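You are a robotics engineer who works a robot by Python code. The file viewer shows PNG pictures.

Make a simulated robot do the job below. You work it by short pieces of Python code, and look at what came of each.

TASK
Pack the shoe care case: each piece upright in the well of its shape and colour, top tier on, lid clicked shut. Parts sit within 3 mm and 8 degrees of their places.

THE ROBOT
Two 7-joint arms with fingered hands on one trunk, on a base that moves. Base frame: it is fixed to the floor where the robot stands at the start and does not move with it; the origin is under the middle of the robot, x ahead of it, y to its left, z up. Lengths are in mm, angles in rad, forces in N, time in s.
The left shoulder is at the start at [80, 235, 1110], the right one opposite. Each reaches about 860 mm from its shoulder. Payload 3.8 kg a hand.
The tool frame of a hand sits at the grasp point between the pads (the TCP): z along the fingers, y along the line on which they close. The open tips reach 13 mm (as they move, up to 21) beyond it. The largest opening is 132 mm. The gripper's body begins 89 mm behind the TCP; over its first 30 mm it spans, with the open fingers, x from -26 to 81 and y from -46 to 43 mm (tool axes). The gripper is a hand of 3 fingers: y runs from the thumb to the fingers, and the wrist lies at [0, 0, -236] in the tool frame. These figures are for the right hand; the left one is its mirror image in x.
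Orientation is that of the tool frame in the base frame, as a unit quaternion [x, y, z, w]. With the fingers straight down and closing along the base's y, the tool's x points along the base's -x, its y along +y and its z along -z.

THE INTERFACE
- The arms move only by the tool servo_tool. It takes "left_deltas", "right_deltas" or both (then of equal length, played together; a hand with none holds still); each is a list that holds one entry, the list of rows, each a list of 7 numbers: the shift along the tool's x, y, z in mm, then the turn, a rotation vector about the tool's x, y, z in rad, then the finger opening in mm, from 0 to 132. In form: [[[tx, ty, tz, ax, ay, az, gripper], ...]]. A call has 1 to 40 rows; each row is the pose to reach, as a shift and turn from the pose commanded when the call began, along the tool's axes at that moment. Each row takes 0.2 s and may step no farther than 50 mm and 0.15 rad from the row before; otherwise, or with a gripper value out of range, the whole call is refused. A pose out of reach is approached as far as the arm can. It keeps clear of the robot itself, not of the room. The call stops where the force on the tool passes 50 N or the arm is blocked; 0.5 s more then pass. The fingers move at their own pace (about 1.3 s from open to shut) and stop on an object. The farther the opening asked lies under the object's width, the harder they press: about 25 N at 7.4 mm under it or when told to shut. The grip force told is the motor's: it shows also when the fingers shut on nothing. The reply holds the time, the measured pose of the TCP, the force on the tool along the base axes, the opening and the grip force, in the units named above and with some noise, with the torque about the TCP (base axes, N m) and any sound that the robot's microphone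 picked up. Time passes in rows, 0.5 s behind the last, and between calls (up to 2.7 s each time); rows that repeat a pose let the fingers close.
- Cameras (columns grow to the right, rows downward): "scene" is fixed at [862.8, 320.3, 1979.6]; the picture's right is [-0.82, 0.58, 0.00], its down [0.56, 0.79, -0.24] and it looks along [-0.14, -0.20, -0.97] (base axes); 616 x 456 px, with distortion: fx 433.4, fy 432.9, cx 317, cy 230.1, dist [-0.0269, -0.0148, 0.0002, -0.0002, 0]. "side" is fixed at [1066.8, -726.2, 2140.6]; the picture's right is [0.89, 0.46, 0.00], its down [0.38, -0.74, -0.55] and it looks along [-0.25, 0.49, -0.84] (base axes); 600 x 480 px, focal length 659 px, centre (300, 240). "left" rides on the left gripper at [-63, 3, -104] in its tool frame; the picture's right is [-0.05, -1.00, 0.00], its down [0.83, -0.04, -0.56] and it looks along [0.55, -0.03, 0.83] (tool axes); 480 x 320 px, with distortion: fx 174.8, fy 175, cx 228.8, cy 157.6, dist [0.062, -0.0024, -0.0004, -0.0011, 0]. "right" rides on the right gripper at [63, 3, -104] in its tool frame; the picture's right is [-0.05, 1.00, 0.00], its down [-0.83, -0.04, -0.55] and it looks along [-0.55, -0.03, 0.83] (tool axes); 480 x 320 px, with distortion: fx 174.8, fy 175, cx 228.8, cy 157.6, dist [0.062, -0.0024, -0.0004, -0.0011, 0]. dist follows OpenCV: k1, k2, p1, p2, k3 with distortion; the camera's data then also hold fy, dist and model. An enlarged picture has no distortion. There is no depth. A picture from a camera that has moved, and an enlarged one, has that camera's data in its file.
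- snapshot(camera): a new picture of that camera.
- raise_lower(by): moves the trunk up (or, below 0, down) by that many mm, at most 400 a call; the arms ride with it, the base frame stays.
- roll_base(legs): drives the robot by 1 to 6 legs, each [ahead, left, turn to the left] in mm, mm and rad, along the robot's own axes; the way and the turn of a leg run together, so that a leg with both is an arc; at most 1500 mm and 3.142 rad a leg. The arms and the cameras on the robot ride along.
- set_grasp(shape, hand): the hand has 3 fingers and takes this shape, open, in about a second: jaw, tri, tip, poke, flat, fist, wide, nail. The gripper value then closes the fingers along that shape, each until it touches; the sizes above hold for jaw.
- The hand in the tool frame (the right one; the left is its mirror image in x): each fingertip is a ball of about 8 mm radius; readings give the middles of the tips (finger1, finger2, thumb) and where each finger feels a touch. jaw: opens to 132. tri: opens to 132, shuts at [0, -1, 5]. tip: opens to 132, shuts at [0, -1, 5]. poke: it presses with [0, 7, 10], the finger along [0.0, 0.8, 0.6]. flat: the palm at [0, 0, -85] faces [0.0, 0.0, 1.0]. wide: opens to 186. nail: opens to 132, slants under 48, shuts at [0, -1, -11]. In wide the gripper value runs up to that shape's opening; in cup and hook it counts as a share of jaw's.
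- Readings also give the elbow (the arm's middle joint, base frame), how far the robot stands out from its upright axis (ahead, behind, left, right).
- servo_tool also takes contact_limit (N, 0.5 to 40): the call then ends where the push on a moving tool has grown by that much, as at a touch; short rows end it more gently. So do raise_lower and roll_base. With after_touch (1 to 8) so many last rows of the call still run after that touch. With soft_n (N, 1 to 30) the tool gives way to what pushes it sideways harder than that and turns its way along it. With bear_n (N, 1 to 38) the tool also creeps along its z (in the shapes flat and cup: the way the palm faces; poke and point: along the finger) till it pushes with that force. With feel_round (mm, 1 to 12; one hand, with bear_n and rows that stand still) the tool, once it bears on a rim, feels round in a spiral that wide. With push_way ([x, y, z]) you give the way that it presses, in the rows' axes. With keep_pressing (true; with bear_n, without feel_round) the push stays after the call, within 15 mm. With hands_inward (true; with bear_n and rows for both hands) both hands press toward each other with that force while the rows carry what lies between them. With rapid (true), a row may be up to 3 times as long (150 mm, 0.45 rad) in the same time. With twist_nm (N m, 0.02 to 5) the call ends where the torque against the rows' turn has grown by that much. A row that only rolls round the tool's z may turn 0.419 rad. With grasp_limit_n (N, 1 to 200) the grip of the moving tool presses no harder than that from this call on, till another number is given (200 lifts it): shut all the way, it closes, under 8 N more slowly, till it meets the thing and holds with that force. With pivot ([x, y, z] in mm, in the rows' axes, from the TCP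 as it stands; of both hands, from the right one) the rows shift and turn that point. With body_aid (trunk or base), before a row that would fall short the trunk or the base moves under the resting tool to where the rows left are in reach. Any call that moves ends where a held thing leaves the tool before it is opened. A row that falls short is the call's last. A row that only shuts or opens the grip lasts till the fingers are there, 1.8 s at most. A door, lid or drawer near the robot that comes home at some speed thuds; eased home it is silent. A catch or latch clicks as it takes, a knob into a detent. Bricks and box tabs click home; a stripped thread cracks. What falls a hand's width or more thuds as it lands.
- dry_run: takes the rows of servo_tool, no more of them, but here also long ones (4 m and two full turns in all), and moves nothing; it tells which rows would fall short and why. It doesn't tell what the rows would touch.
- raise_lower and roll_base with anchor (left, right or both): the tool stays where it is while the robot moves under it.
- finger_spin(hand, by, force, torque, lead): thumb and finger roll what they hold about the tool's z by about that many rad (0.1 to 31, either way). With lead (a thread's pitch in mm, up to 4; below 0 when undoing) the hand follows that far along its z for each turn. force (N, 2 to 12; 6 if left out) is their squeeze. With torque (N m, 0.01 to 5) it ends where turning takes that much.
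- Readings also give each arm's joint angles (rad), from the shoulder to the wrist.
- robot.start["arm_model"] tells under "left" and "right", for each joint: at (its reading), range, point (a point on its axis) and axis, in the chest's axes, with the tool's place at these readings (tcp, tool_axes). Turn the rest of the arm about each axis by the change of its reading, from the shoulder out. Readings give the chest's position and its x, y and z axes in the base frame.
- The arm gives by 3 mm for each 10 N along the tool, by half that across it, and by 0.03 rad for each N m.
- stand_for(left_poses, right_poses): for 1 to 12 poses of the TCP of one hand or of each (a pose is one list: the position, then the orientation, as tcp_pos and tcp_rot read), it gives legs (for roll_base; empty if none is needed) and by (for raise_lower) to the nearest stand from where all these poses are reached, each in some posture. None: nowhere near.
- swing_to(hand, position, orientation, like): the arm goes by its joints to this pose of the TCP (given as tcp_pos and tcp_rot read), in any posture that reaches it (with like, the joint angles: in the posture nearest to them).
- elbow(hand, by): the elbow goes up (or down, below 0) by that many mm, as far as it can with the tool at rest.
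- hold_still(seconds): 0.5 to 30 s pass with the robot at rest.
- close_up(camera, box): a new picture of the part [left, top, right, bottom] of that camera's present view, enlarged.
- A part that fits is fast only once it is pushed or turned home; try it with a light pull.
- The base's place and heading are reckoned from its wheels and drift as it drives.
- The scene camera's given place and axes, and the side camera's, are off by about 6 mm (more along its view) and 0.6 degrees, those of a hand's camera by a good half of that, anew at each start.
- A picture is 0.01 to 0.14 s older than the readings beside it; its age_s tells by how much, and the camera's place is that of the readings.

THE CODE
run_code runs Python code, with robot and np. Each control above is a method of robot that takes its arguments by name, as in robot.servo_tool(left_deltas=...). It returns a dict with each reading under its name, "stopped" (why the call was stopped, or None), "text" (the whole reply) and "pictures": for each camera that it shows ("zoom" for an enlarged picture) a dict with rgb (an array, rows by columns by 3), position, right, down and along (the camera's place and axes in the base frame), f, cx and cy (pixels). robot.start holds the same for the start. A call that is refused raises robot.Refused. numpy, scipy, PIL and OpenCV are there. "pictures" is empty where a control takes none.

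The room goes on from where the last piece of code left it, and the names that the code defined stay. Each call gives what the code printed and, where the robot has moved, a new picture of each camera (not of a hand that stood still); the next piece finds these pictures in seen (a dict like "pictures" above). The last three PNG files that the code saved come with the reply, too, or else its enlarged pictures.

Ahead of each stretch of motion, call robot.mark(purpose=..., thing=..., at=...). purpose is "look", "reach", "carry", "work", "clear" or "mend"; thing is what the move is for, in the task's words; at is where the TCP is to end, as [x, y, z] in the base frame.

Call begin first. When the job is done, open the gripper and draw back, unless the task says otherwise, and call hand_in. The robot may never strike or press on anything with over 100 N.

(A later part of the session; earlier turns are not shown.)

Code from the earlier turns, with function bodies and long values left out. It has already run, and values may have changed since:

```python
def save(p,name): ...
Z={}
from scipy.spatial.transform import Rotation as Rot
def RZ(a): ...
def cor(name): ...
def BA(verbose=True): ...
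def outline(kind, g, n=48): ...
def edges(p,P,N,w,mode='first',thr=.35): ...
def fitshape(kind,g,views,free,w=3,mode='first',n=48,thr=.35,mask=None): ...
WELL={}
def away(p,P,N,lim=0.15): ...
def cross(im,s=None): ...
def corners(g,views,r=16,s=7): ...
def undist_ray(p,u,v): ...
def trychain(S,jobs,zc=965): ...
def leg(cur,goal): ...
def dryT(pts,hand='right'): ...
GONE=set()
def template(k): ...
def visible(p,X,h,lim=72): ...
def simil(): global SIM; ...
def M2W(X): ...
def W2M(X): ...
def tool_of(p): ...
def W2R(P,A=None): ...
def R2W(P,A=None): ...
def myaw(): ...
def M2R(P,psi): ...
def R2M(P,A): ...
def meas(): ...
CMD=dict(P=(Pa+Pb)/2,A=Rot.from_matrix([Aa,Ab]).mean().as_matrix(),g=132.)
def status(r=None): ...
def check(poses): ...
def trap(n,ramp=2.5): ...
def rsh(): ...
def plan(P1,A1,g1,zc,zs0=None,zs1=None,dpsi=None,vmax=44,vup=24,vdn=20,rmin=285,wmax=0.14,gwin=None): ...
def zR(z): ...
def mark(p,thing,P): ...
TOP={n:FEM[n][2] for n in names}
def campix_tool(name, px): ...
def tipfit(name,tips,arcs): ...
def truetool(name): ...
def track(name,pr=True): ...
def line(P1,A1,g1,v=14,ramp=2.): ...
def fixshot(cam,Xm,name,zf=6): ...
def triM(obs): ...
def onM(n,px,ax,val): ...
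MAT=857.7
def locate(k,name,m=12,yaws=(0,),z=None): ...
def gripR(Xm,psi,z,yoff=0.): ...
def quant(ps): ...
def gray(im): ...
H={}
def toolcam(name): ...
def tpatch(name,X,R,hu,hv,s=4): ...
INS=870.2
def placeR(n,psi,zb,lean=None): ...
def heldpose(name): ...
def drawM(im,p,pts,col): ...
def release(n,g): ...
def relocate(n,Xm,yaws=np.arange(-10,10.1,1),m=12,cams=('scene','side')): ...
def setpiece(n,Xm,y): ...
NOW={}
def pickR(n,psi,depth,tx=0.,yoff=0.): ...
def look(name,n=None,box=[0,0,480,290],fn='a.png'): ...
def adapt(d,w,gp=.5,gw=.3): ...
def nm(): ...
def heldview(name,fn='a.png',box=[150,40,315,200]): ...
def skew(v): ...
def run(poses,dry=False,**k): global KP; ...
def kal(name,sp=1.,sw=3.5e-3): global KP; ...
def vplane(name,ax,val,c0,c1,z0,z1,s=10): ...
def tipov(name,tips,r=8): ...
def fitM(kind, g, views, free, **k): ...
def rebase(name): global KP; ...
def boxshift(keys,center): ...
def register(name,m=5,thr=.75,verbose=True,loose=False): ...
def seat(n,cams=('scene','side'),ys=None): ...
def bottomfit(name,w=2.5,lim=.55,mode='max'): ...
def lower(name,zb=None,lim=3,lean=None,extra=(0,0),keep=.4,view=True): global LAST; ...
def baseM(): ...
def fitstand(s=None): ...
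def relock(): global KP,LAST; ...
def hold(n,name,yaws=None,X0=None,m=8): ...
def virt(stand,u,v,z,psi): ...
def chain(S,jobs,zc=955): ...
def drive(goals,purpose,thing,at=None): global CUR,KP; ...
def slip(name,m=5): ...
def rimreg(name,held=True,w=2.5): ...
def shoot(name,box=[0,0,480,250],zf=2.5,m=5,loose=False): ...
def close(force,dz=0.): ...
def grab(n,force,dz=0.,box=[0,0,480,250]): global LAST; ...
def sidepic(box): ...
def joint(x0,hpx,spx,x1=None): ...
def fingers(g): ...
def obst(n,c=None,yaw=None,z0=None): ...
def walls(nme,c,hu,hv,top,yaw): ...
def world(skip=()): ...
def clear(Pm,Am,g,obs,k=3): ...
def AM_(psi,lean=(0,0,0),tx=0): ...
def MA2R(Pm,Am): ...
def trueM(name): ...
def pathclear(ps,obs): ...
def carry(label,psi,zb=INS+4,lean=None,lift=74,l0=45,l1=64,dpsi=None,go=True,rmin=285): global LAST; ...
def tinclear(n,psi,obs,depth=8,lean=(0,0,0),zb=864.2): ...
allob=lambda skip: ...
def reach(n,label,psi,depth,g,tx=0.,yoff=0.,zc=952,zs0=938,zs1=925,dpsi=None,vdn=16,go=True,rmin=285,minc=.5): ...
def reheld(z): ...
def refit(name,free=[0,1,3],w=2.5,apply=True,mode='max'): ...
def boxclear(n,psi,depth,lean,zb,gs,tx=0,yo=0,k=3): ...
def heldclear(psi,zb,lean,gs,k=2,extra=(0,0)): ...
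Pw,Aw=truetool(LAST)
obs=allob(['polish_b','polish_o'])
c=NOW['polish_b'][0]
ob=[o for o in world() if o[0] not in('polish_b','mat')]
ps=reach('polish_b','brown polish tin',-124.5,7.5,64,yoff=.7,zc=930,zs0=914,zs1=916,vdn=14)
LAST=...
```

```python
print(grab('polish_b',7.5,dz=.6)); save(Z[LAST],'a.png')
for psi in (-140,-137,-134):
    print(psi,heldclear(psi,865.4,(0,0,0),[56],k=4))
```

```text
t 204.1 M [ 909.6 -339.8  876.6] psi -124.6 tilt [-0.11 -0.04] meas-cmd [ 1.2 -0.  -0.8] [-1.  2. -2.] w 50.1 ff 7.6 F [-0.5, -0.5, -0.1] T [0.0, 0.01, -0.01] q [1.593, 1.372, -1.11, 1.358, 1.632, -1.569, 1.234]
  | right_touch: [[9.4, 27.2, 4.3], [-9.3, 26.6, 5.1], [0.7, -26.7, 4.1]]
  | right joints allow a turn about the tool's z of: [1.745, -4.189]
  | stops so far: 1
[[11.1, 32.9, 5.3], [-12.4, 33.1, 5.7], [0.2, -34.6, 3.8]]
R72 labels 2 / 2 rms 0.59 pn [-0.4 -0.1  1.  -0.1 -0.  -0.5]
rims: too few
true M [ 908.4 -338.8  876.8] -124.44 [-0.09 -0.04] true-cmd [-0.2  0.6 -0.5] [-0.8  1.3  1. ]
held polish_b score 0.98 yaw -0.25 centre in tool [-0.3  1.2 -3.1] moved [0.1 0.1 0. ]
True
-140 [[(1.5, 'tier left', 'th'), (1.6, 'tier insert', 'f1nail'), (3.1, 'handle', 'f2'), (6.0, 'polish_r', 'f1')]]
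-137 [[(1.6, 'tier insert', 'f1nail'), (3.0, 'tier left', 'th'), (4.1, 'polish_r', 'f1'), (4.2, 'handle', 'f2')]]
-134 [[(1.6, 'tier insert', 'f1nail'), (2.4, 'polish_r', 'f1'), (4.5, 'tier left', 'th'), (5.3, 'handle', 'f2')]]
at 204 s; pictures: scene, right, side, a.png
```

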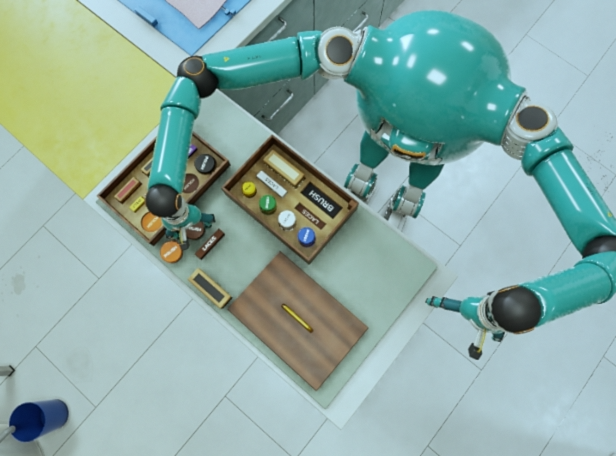

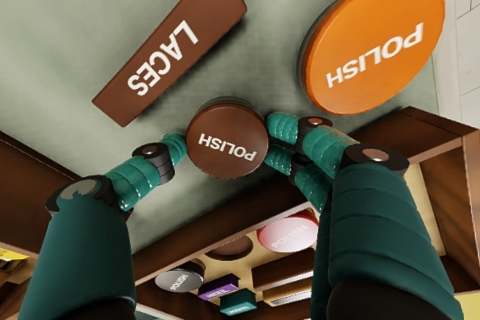

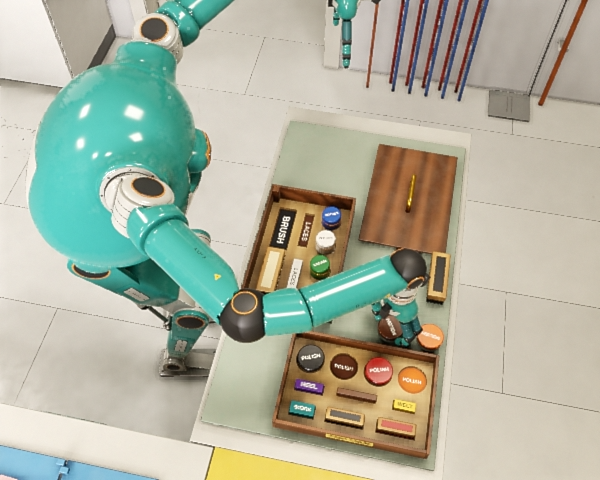

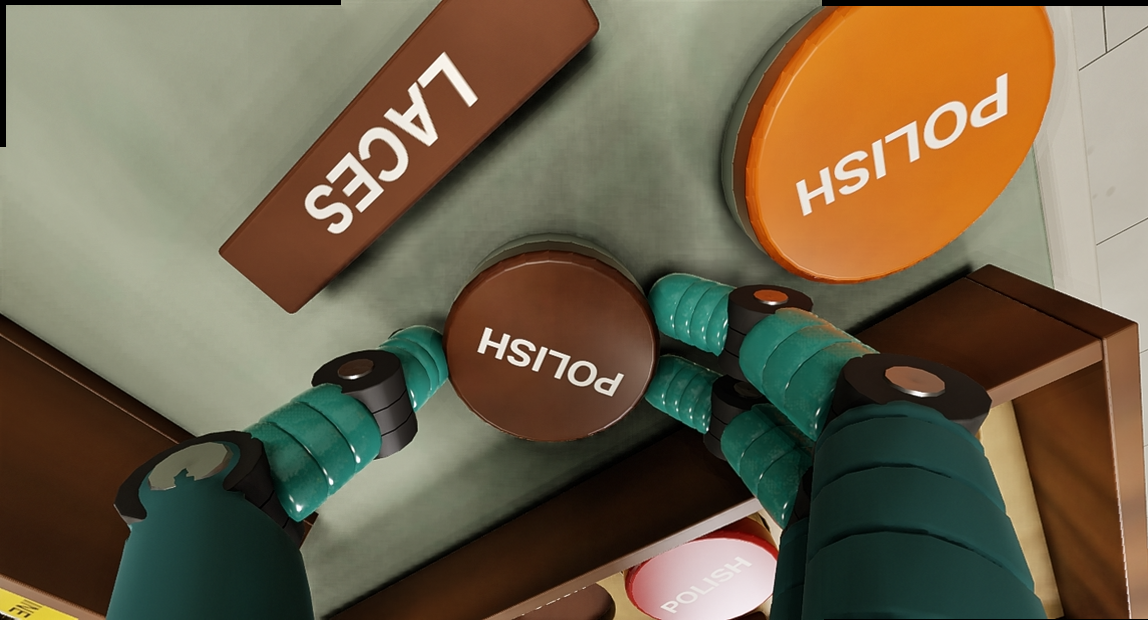

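```python
ps=carry('brown polish tin',-136.5,zb=INS+4,lift=60,l0=44,l1=50)
```

```text
12 every row is in reach [(6.5, 'polish_r', 'f1', 11), (8.9, 'tier left', 'th', 10)]
t 206.8 M [ 827.5 -441.8  892. ] psi -136.5 tilt [-0.39  0.13] meas-cmd [ 0.8  1.2 -1.3] [ 1.  6. -0.] w 49.8 ff 7.9 F [0.7, -0.4, -1.5] T [0.03, 0.0, -0.01] q [1.41, 1.77, -1.086, 1.655, 1.789, -1.447, 1.34]
  | right_touch: [[9.7, 26.3, 5.3], [-10.1, 26.6, 5.0], [1.6, -27.5, 3.9]]
  | right joints allow a turn about the tool's z of: [1.571, -4.363]
  | stops so far: 1
R73 labels 3 / 3 rms 0.51 pn [-1.6  1.2  0.2 -0.2  0.2 -0.8]
rims 13 med 0.01 pn [-1.7  1.2  0.2 -0.2  0.1 -0.8]
true M [ 826.3 -442.3  892.6] -136.4 [-0.44  0.23] true-cmd [-0.3  0.4 -0.7] [2.7 6.9 1.7]
slip score 0.99 yaw 0.0 shift in tool [-0.07  0.35 -0.  ]
underside minus well [-0.11  0.26] z 873.4 yaw -12.21 lean [ 0.35 -0.24]
at 207 s; pictures: scene, right, side, a.png
```

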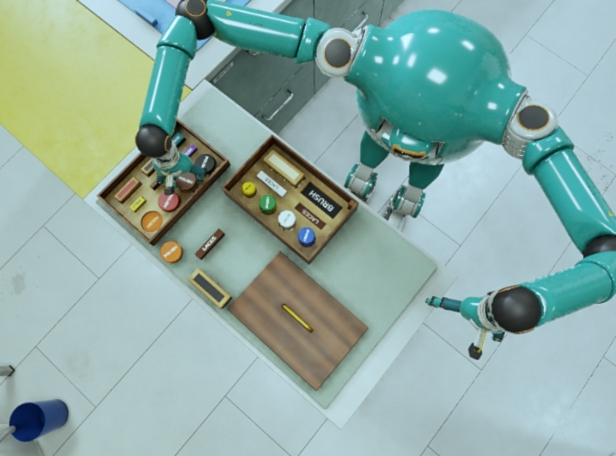

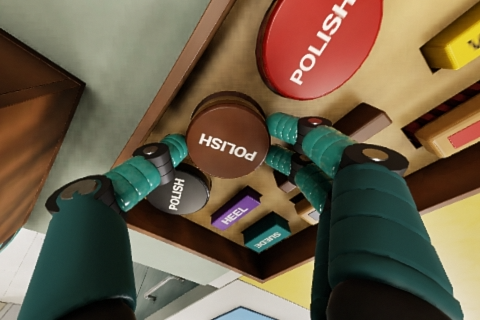

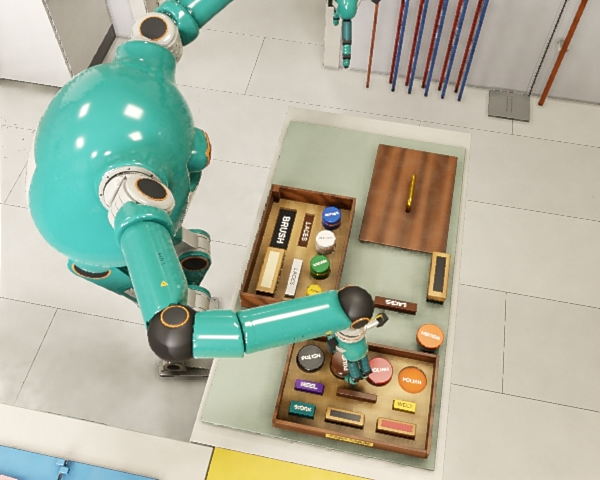

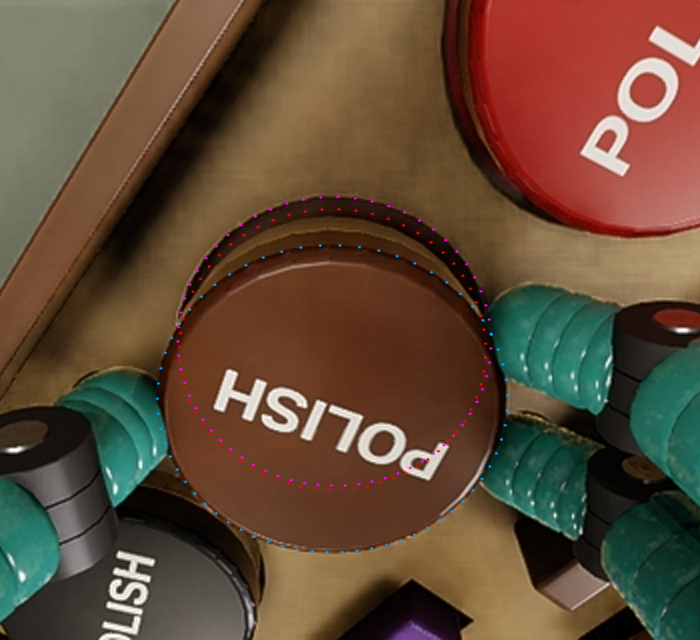

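```python
r=lower(LAST,865.1,3,keep=.4,extra=(-.3,0))
Pw,Aw=truetool(LAST);print([clear(W2M(Pw),RZ(-myaw())@Aw,gg,world([H['n']]),3) for gg in(49,56)])
```

```text
underside minus well [-0.11  0.26] z 873.4 yaw -12.21 lean [ 0.35 -0.24]
move [-0.3 -0.1 -8.6] [-0. -0.  0.]
t 208.2 M [ 825.9 -442.5  885.1] psi -136.6 tilt [-0.39  0.13] meas-cmd [-0.3  0.1  0.5] [ 1.  5. -2.] w 49.8 ff 7.7 F [0.5, -0.6, -0.3] T [0.02, 0.0, 0.04] q [1.398, 1.77, -1.091, 1.662, 1.785, -1.426, 1.344]
  | right_touch: [[10.3, 27.5, 4.2], [-9.7, 27.3, 4.4], [0.6, -27.5, 4.1]]
  | right joints allow a turn about the tool's z of: [1.571, -4.363]
  | stops so far: 1
R74 labels 1 / 1 rms 0.33 pn [-0.9  2.2 -0.   0.3  0.2 -0.4]
rims: too few
true M [ 825.6 -442.   886.3] -136.49 [-0.41  0.23] true-cmd [-0.7  0.6  1.7] [2.7 5.8 0.1]
slip score 0.99 yaw 0.0 shift in tool [0. 0. 0.]
underside minus well [-0.72  0.62] z 867.1 yaw -12.29 lean [ 0.31 -0.24]
[[(3.1, 'tier insert', 'f1nail'), (4.7, 'tier left', 'th'), (5.4, 'polish_r', 'f1')], [(2.9, 'tier left', 'th'), (3.0, 'tier insert', 'f1nail'), (4.4, 'polish_r', 'f1')]]
at 208 s; pictures: scene, right, side, a.png
```

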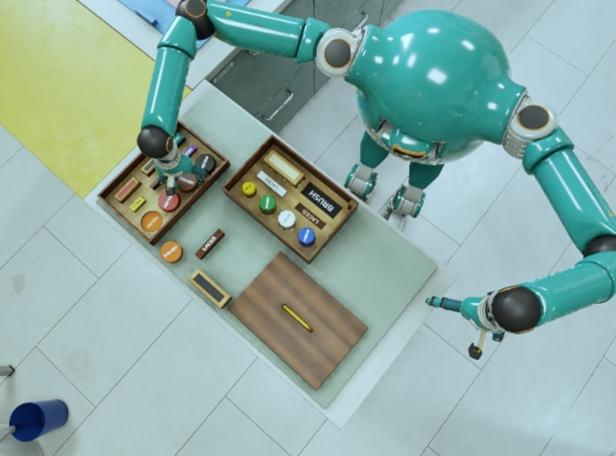

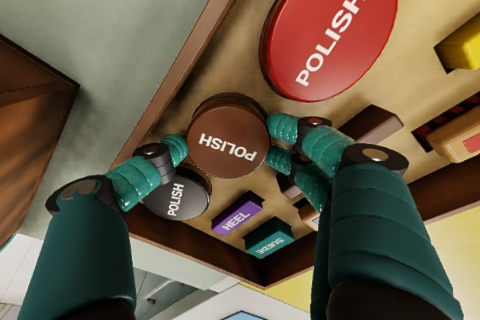

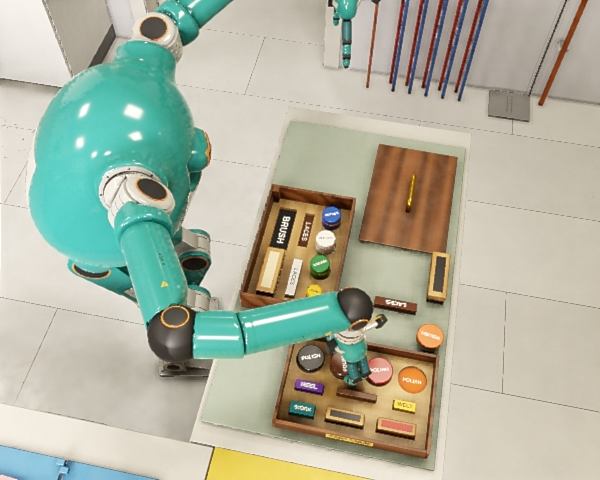

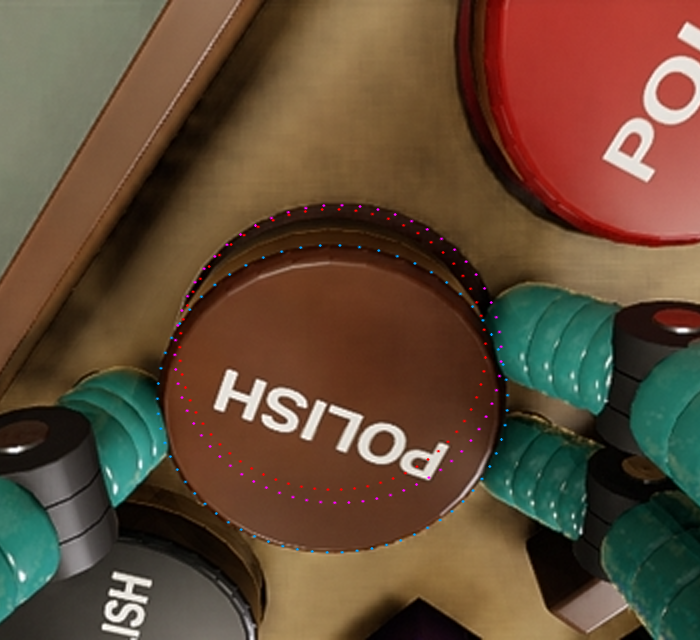

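```python
kal(LAST);release('brown polish tin',56.5);GONE.add('w_polish_b')
LAST=nm();shoot(LAST,box=[0,0,480,230],zf=2.5);track(LAST);save(Z[LAST],'a.png');kal(LAST)
obs=allob(['polish_o'])
for psi in (-232,-228,-225,-222,-219,-216,-213):
    best=max([(min(tinclear('polish_o',psi,obs,7.6,(a,b,0),865.8))[0],a,b) for a in(-2,0,2,4) for b in(-4,-2,0,2)])
    print(psi,best,tinclear('polish_o',psi,obs,7.6,(best[1],best[2],0),865.8))
c=NOW['polish_o'][0];ob=[o for o in world() if o[0] not in('polish_o','mat')]
for psi in range(-220,-90,10):
    A=AM_(psi);print(psi,[clear(np.r_[c[:2],TOP['polish_o']-7.6]-A@[0,.7,4.6],A,gg,ob,2) for gg in (65,)])
```

```text
t 209.1 M [ 825.9 -442.5  885.3] psi -136.5 tilt [-0.39  0.13] meas-cmd [-0.2  0.1  0.5] [ 1.  5. -1.] w 54.9 ff 0.1 F [0.0, 0.6, -0.6] T [-0.02, 0.01, -0.06] q [1.398, 1.77, -1.091, 1.662, 1.785, -1.428, 1.344]
  | right_mean force: [0.12, 0.07, -0.14]
  | right joints allow a turn about the tool's z of: [1.571, -4.363]
  | stops so far: 1
R75 labels 1 / 1 rms 0.33 pn [-0.8  2.2 -0.   0.3  0.2 -0.4]
rims: too few
true M [ 825.7 -441.9  886.5] -136.47 [-0.39  0.24] true-cmd [-0.5  0.7  1.8] [2.8 5.3 0.4]
-232 (-1.7, 4, -2) [(-0.8, 'tier insert', 'f1nail'), (-1.7, 'tier far', 'th')]
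-228 (-0.1, 2, -2) [(0.3, 'tier insert', 'f1nail'), (-0.1, 'tier far', 'th')]
-225 (0.9, -2, -2) [(1.5, 'tier insert', 'f2nail'), (0.9, 'tier far', 'th')]
-222 (1.6, -2, -2) [(1.6, 'tier insert', 'f2nail'), (1.6, 'tier insert', 'f2nail')]
-219 (2.1, 0, 0) [(2.1, 'tier insert', 'f1nail'), (2.1, 'tier insert', 'f1nail')]
-216 (1.2, 2, 2) [(1.2, 'tier insert', 'f1nail'), (1.2, 'tier insert', 'f1nail')]
-213 (0.8, 2, 2) [(1.1, 'tier insert', 'f1nail'), (0.8, 'tier left', 'th')]
-220 [[(-4.9, 'tier left', 'f1'), (7.5, 'tier insert', 'f1')]]
-210 [[(-8.3, 'tier left', 'f1'), (5.2, 'tier insert', 'f1')]]
-200 [[(-9.8, 'tier left', 'f1'), (4.1, 'tier insert', 'f1')]]
-190 [[(-10.1, 'tier left', 'f1'), (1.6, 'tier far', 'f1')]]
-180 [[(-9.2, 'tier left', 'f1'), (-7.3, 'tier far', 'f1')]]
-170 [[(-10.1, 'tier left', 'f2'), (-6.3, 'tier far', 'f1')]]
-160 [[(-9.9, 'tier left', 'f2'), (-1.4, 'tier far', 'f2')]]
-150 [[(-8.4, 'tier far', 'f2'), (-8.4, 'tier left', 'f2')]]
-140 [[(-3.7, 'tier far', 'f2'), (-3.7, 'tier left', 'f2')]]
-130 [[(5.3, 'tier far', 'f2'), (5.3, 'tier left', 'f2')]]
-120 [[(13.7, 'tier far', 'f2'), (13.7, 'tier left', 'f2')]]
-110 [[(21.3, 'tier far', 'f2'), (21.3, 'tier left', 'f2')]]
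-100 [[(28.6, 'tier far', 'f2'), (28.6, 'tier left', 'f2')]]
at 209 s; pictures: scene, right, side, a.png
```

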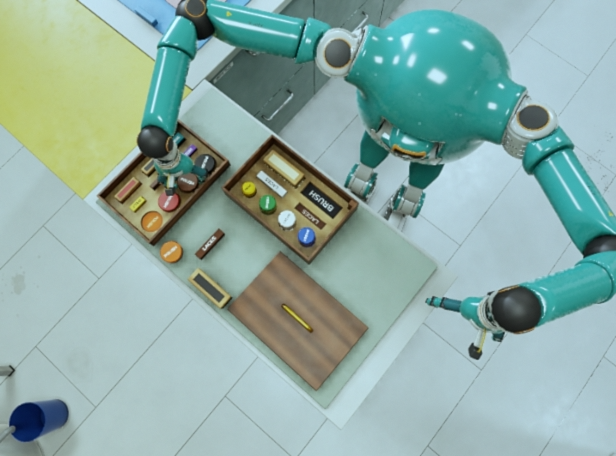

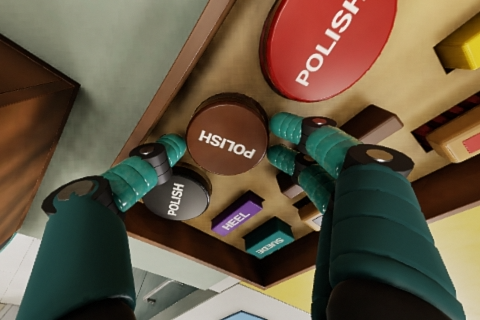

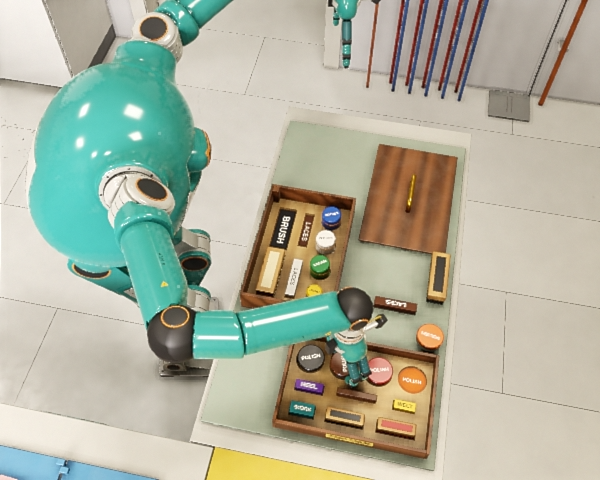

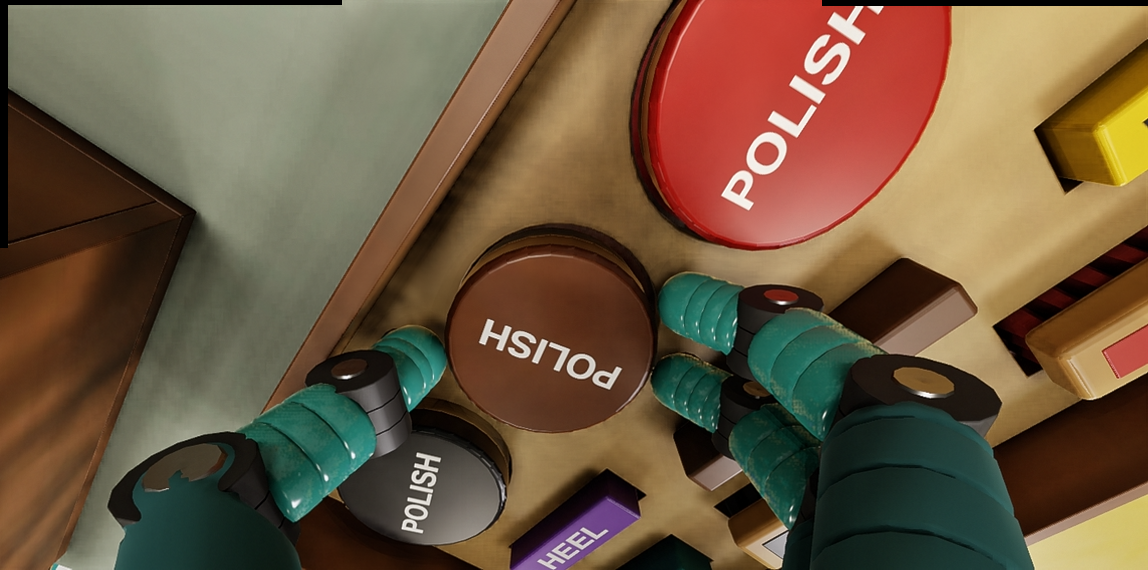

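```python
P1,A1=pickR('polish_o',-122,7.5,0,.7);g=WELL['polish_o']
seq=[(CMD['P']+[0,0,45],CMD['A'],60.),(P1+[0,0,55],A1,60.),(P1,A1,60.),(P1+[0,0,60],A1,50.)]
for psi in(-170,-220):
    P2,A2=M2R([g[0],g[1],884.5+50],psi);seq.append((P2,A2,50.))
seq.append((P2-[0,0,50],A2,50.))
t=run(seq,dry=True);print(t)
if t=='every row is in reach':
    ps=reach('polish_o','orange polish tin',-122,7.5,66,yoff=.7,zc=930,zs0=914,zs1=916,vdn=14)
    if ps is None:
        LAST=nm();look(LAST,'polish_o');kal(LAST);seat('polish_b')
```

```text
every row is in reach
14 every row is in reach [(3.6, 'tier left', 'th', 0), (6.4, 'mat', 'f1nail', 13), (6.7, 'polish_o', 'f1', 12), (12.4, 'tier far', 'f2', 10)]
t 212.4 M [ 993.  -342.9  875.7] psi -122.1 tilt [-0.21 -0.09] meas-cmd [ 1.6 -0.1 -1.2] [-2.  3. -3.] w 65.6 ff 0.1 F [-1.0, -0.4, 0.6] T [0.02, 0.01, -0.02] q [1.738, 1.058, -1.168, 0.688, 1.553, -1.604, 0.846]
  | right joints allow a turn about the tool's z of: [2.094, -3.84]
  | stops so far: 1
R76 labels 3 / 3 rms 0.35 pn [-1.5  0.5  0.5 -0.3  0.3 -0.8]
rims 14 med 0.1 pn [-1.6  0.5  0.4 -0.3  0.4 -0.4]
true M [ 992.1 -341.8  875.8] -122.08 [-0.22 -0.14] true-cmd [ 0.5  0.8 -1. ] [-3.3  3.2 -1.3]
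label score 0.98 yaw 0.0 centre in tool [-0.9  0.5 -4.1] moved [-0. -0. -0.]
polish_b yaw 346.5 top minus seated [-1.2  1.2  0.2] [0.0, 0.0]
at 212 s; pictures: scene, right, side, a.png
```

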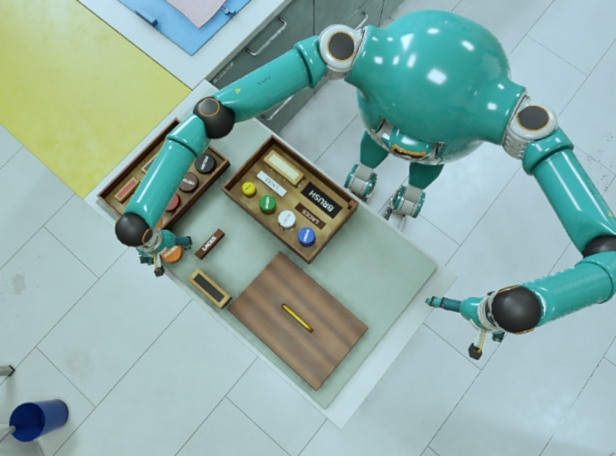

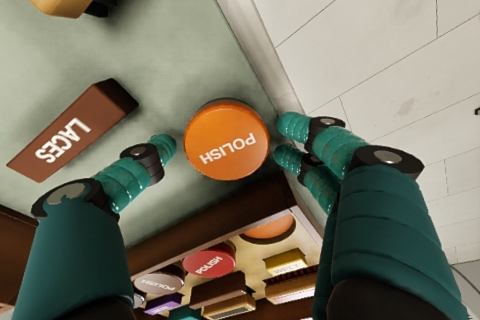

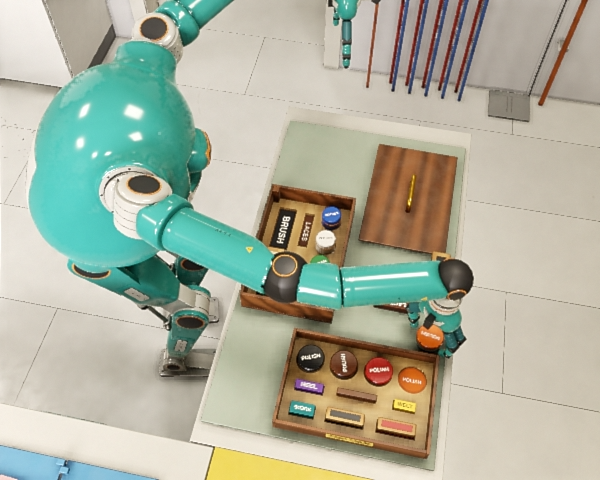

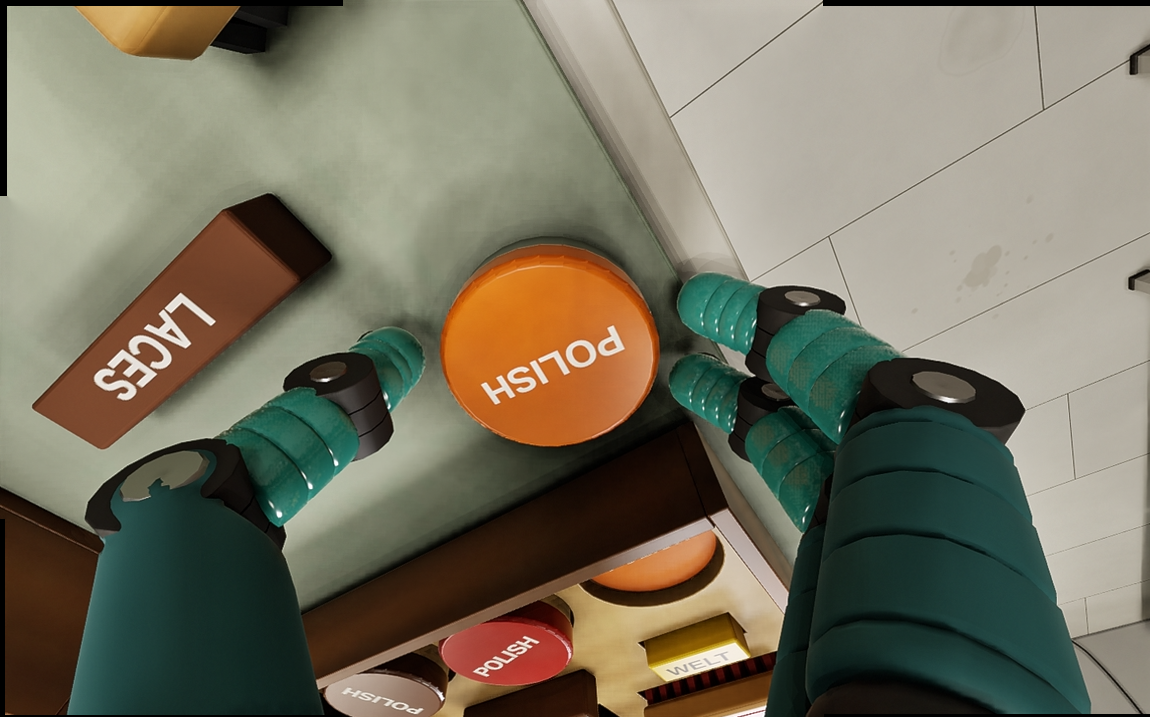

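```python
print(grab('polish_o',7.5,dz=.9)); save(Z[LAST],'a.png')
for psi in (-223,-220,-217):
    print(psi,heldclear(psi,865.4,(0,0,0),[56],k=4))
```

```text
t 213.8 M [ 993.3 -342.4  877. ] psi -122.1 tilt [-0.26  0.02] meas-cmd [ 1.8  0.5 -0.6] [-0.  4. -3.] w 50.1 ff 7.6 F [0.5, 0.1, 0.0] T [0.01, 0.01, 0.0] q [1.74, 1.059, -1.168, 0.689, 1.553, -1.607, 0.846]
  | right_touch: [[9.9, 26.6, 5.2], [-10.1, 26.8, 5.4], [-0.8, -26.3, 3.6]]
  | right joints allow a turn about the tool's z of: [2.094, -3.84]
  | stops so far: 1
[[12.0, 32.7, 4.7], [-12.6, 33.0, 4.9], [0.5, -34.1, 4.3]]
R77 labels 1 / 1 rms 0.37 pn [-1.3  0.5  1.5  0.1  0.5 -0.2]
rims 14 med 0.09 pn [-2.   0.4  0.9  0.1  0.3 -0.1]
true M [ 992.1 -342.7  877.3] -122.2 [-0.1 -0.1] true-cmd [ 0.7 -0.1 -0.3] [-1.9  1.  -3.5]
held polish_o score 0.98 yaw 0.25 centre in tool [-0.7  1.  -2.6] moved [ 0.6 -0.9 -0. ]
True
-223 [[(-0.0, 'tier far', 'th'), (2.0, 'tier insert', 'f1nail'), (4.2, 'tier left', 'th'), (4.9, 'polish_r', 'f2')]]
-220 [[(1.6, 'tier far', 'th'), (2.0, 'tier insert', 'f1nail'), (2.7, 'tier left', 'th'), (6.6, 'welt', 'f1')]]
-217 [[(1.3, 'tier left', 'th'), (2.0, 'tier insert', 'f1nail'), (3.3, 'tier far', 'th'), (5.9, 'welt', 'f1')]]
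at 214 s; pictures: scene, right, side, a.png
```

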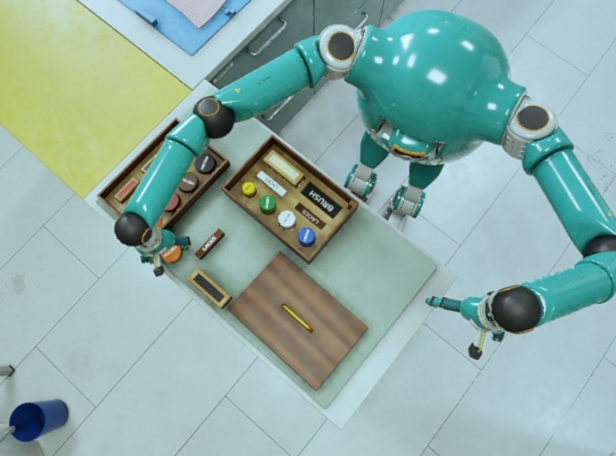

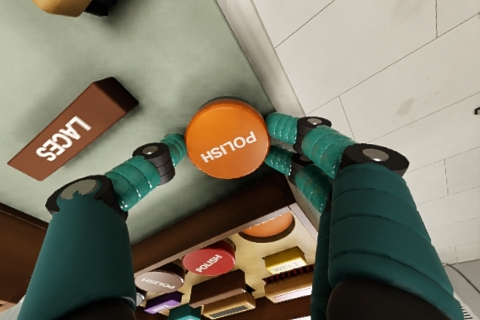

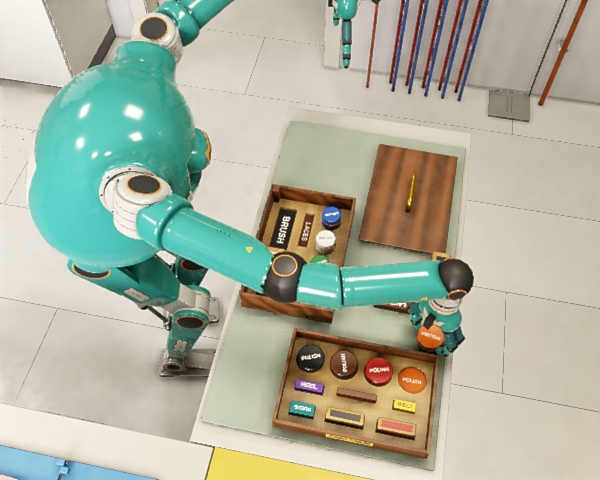

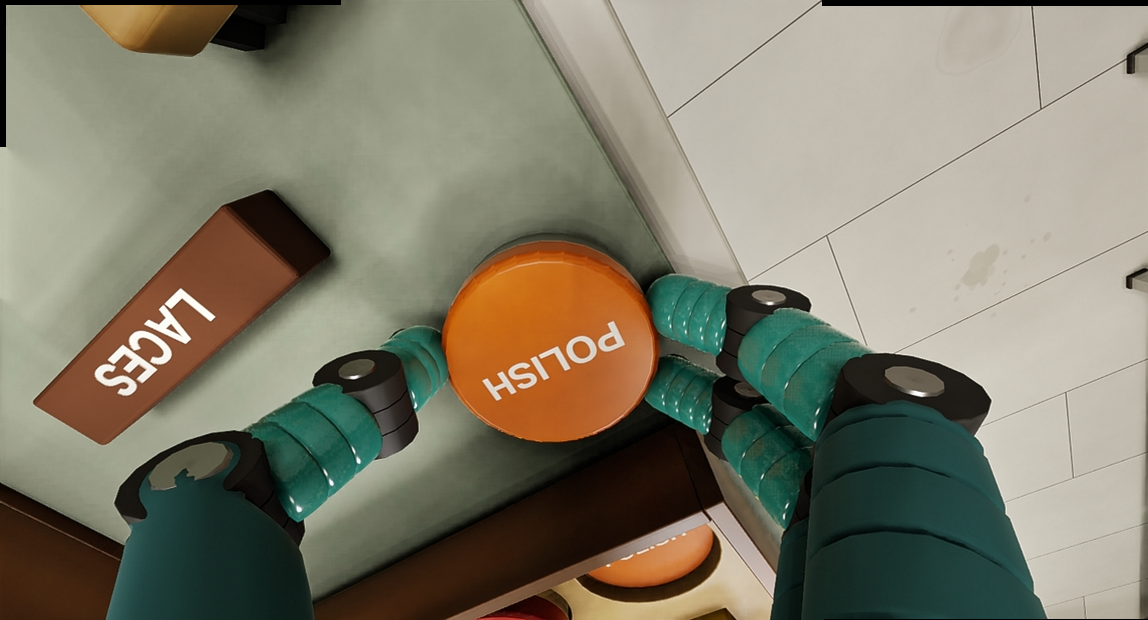

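```python
reheld(-2.9)
ps=carry('orange polish tin',-219,zb=INS+4,lift=60,l0=44,l1=50,dpsi=-97)
```

```text
[-0.5  1.  -2.9]
22 every row is in reach [(5.6, 'tier far', 'th', 21), (9.9, 'mat', 'f1nail', 0), (24.0, 'tier left', 'thnail', 17)]
t 218.5 M [ 970.5 -442.5  893.9] psi 141.3 tilt [ 0.1  -0.05] meas-cmd [2.  0.9 0.4] [-2. -4.  5.] w 49.8 ff 7.5 F [0.3, -0.1, -0.4] T [0.0, 0.02, 0.0] q [1.663, 1.265, -1.127, 0.77, 1.588, -1.62, 2.403]
  | right_touch: [[10.2, 27.0, 4.9], [-9.8, 26.9, 4.7], [-0.8, -27.2, 3.8]]
  | right joints allow a turn about the tool's z of: [0.524, -5.411]
  | stops so far: 1
R78 labels 3 / 3 rms 0.37 pn [-0.2 -0.3  0.2  0.   0.2  0.6]
rims 14 med 0.1 pn [-0.2 -0.4  0.1  0.1  0.3  0.5]
true M [ 969.  -443.   894.3] 141.31 [0.17 0.04] true-cmd [0.6 0.  0.7] [-0.1 -4.7  5.3]
slip score 0.99 yaw 0.0 shift in tool [0. 0. 0.]
underside minus well [ 0.69 -0.13] z 874.9 yaw -6.24 lean [-0.26  0.07]
at 219 s; pictures: scene, right, side, a.png
```

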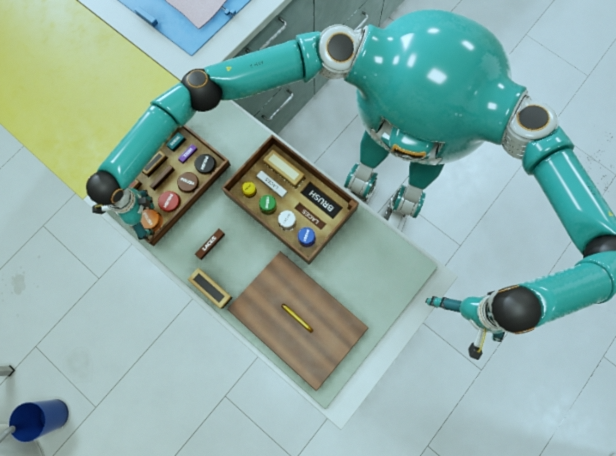

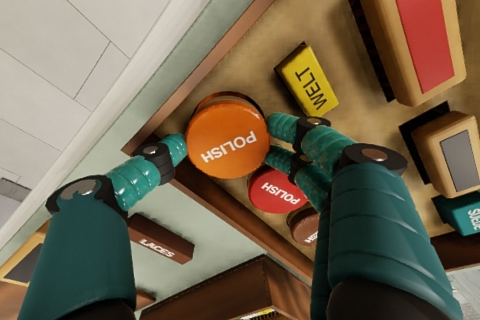

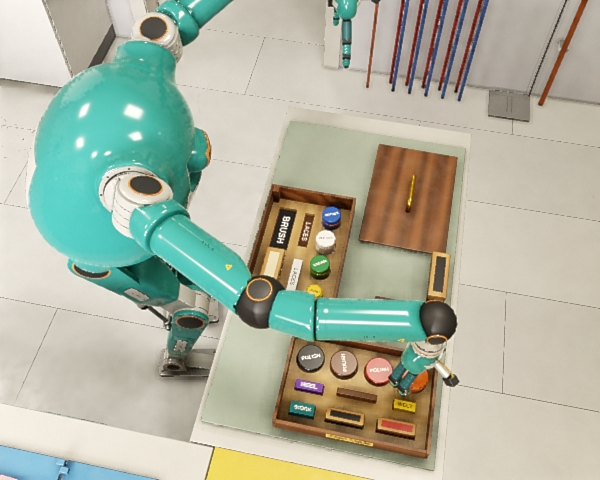

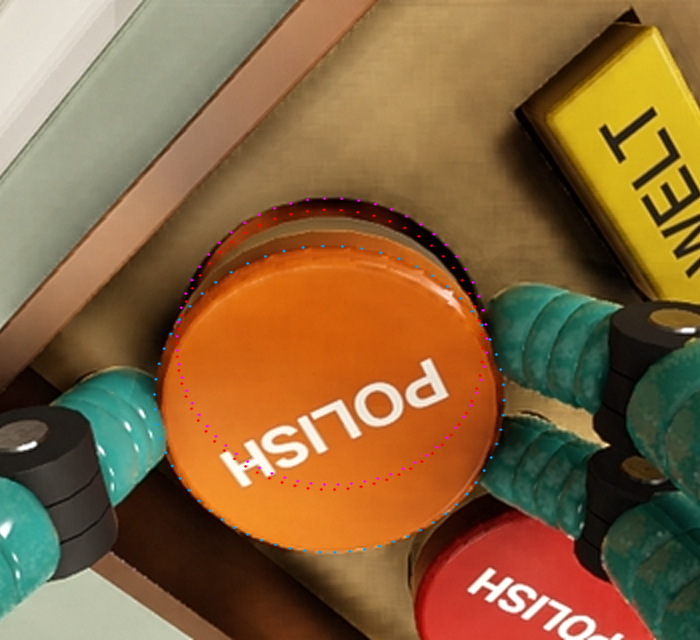

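```python
r=lower(LAST,865.0,3,keep=.5,extra=(-.3,-.2))
Pw,Aw=truetool(LAST);print([clear(W2M(Pw),RZ(-myaw())@Aw,gg,world([H['n']]),3) for gg in(49,56)])
```

```text
underside minus well [ 0.69 -0.13] z 874.9 yaw -6.24 lean [-0.26  0.07]
move [-0.7 -0.3 -9.5] [ 0.  0. -0.]
t 219.9 M [ 969.2 -443.4  883.2] psi 141.3 tilt [0. 0.] meas-cmd [ 1.5  0.  -0.9] [-2. -2.  5.] w 49.8 ff 7.8 F [0.5, 0.3, -0.4] T [0.01, 0.03, 0.03] q [1.641, 1.265, -1.122, 0.78, 1.59, -1.602, 2.409]
  | right_touch: [[9.6, 26.9, 4.7], [-9.9, 26.4, 4.8], [-1.2, -26.7, 3.7]]
  | right joints allow a turn about the tool's z of: [0.524, -5.411]
  | stops so far: 1
R79 labels 2 / 2 rms 0.29 pn [-0.1  0.6  0.9  0.2  0.3 -0.1]
rims: too few
true M [ 968.4 -443.3  884.3] 141.35 [0.01 0.08] true-cmd [ 0.7 -0.1  0.2] [-0.1 -1.6  5.8]
slip score 0.99 yaw 0.0 shift in tool [0. 0. 0.]
underside minus well [ 0.08 -0.43] z 865.0 yaw -6.2 lean [-0.11  0.03]
[[(1.4, 'tier insert', 'f1nail'), (3.8, 'tier far', 'th'), (4.0, 'tier left', 'th')], [(1.4, 'tier insert', 'f1nail'), (2.2, 'tier left', 'th'), (2.4, 'tier far', 'th')]]
at 220 s; pictures: scene, right, side, a.png
```

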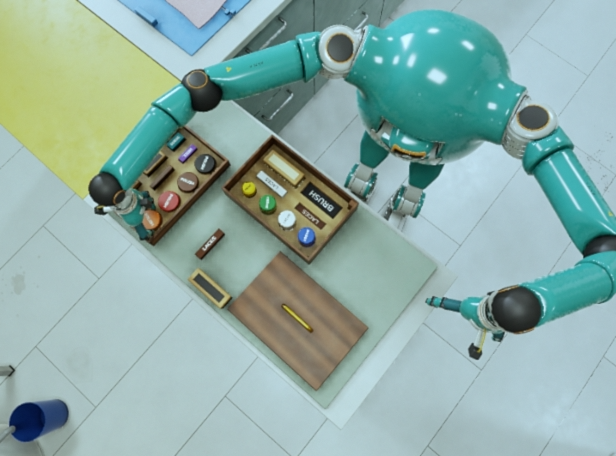

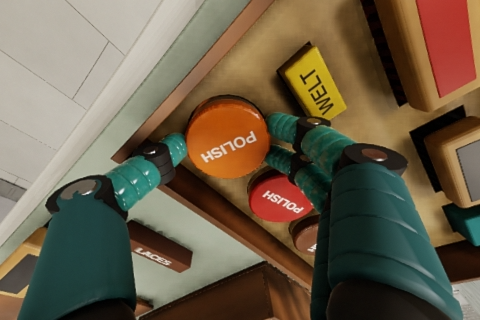

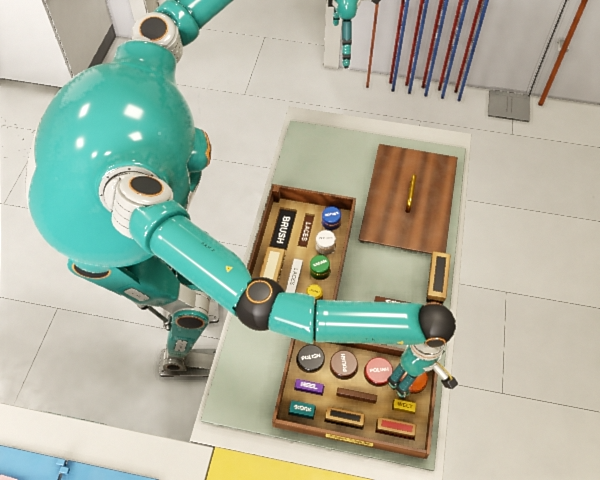

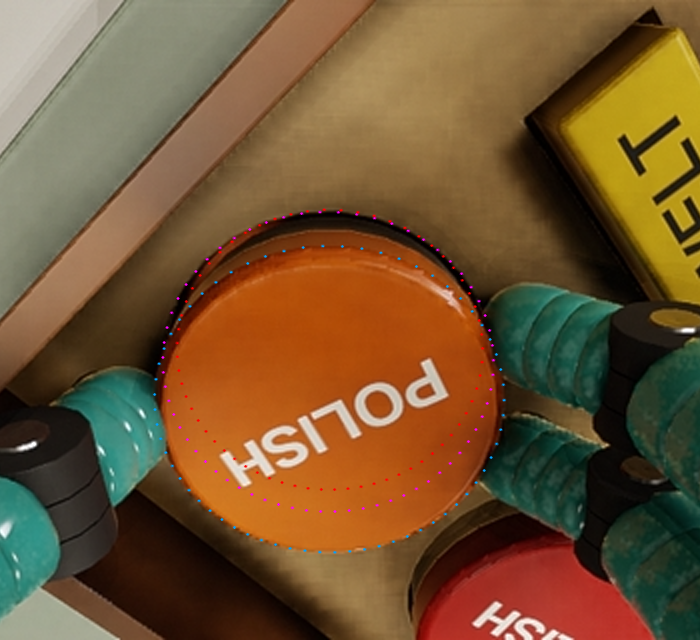

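```python
kal(LAST);release('orange polish tin',56.5);GONE.add('w_polish_o')
LAST=nm();shoot(LAST,box=[0,0,480,230],zf=2.5);track(LAST);save(Z[LAST],'a.png');kal(LAST)
print(WELL['laces_b'].round(1),WELL['brush_k'].round(1),{n:WELL[n][:2].round(1) for n in WELL if n[:5] in('cream','shine')})
def boxclear2(n,psi,depth,lean,zb,gs,tx=0,yo=0,k=2,xo=0):
    A=AM_(psi,lean,tx);Rl=Rot.from_rotvec(np.radians(lean)).as_matrix();g=WELL[n]
    Pm=np.array([g[0],g[1],zb])+Rl@[0,0,TOP[n]-MAT-depth]-A@[xo,yo,4.6]
    return [clear(Pm,A,gg,[o for o in world([n]) if 'insert' not in o[0] and o[0]!='mat'],k) for gg in gs]
for psi in (-90,90):
  for l in (0,-4,-7):
    for xo in (-10,0,10): print(psi,l,xo,boxclear2('laces_b',psi,7,(0,l,0),866.2,[24],tx=-1.5,xo=xo))
```

```text
t 220.7 M [ 969.  -443.5  883.4] psi 141.3 tilt [ 0.1  -0.05] meas-cmd [ 1.3 -0.2 -0.7] [-2. -4.  4.] w 54.8 ff 0.1 F [0.0, 0.1, -1.1] T [-0.03, 0.01, 0.0] q [1.641, 1.267, -1.122, 0.78, 1.59, -1.604, 2.409]
  | right_mean force: [0.13, -0.03, -0.34]
  | right joints allow a turn about the tool's z of: [0.524, -5.411]
  | stops so far: 1
R80 labels 2 / 2 rms 0.25 pn [-0.2  0.7  0.9  0.2  0.3 -0.2]
rims: too few
true M [ 968.2 -443.5  884.5] 141.32 [0.01 0.07] true-cmd [ 0.4 -0.4  0.4] [-0.3 -1.5  4.9]
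[ 683.1 -130.6  870.3    0.    11.2   47.3] [ 629.9 -136.8  870.4    0.    21.2   58.3] {'cream_b': array([736.2, -96.4]), 'cream_w': array([ 736.3, -164.6]), 'cream_g': array([ 736.4, -232.9]), 'shine': array([ 736.5, -301. ])}
-90 0 -10 [[(-9.3, 'cream_b', 'f1'), (5.4, 'cream_w', 'f2')]]
-90 0 0 [[(-2.8, 'cream_w', 'f2'), (-2.6, 'cream_b', 'f1')]]
-90 0 10 [[(-9.3, 'cream_w', 'f2'), (5.6, 'cream_b', 'f1')]]
-90 -4 -10 [[(-6.4, 'cream_b', 'f1'), (7.2, 'cream_w', 'f2')]]
-90 -4 0 [[(-0.6, 'cream_w', 'f2'), (-0.5, 'cream_b', 'f1')]]
-90 -4 10 [[(-6.4, 'cream_w', 'f2'), (7.3, 'cream_b', 'f1')]]
-90 -7 -10 [[(-4.6, 'cream_b', 'f1'), (8.6, 'cream_w', 'f2')]]
-90 -7 0 [[(1.1, 'cream_w', 'f2'), (1.3, 'cream_b', 'f1')]]
-90 -7 10 [[(-4.6, 'cream_w', 'f2'), (8.8, 'cream_b', 'f1')]]
90 0 -10 [[(-1.4, 'cream_w', 'th'), (16.0, 'cream_b', 'th')]]
90 0 0 [[(6.8, 'cream_w', 'th'), (7.0, 'cream_b', 'th')]]
90 0 10 [[(-1.2, 'cream_b', 'th'), (15.8, 'cream_w', 'th')]]
90 -4 -10 [[(1.3, 'cream_w', 'th'), (17.7, 'cream_b', 'th')]]
90 -4 0 [[(8.9, 'cream_w', 'th'), (9.0, 'cream_b', 'th')]]
90 -4 10 [[(1.4, 'cream_b', 'th'), (17.5, 'cream_w', 'th')]]
90 -7 -10 [[(3.2, 'cream_w', 'th'), (19.0, 'cream_b', 'th')]]
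90 -7 0 [[(10.6, 'cream_w', 'th'), (10.7, 'cream_b', 'th')]]
90 -7 10 [[(3.3, 'cream_b', 'th'), (18.9, 'cream_w', 'th')]]
at 221 s; pictures: scene, right, side, a.png
```

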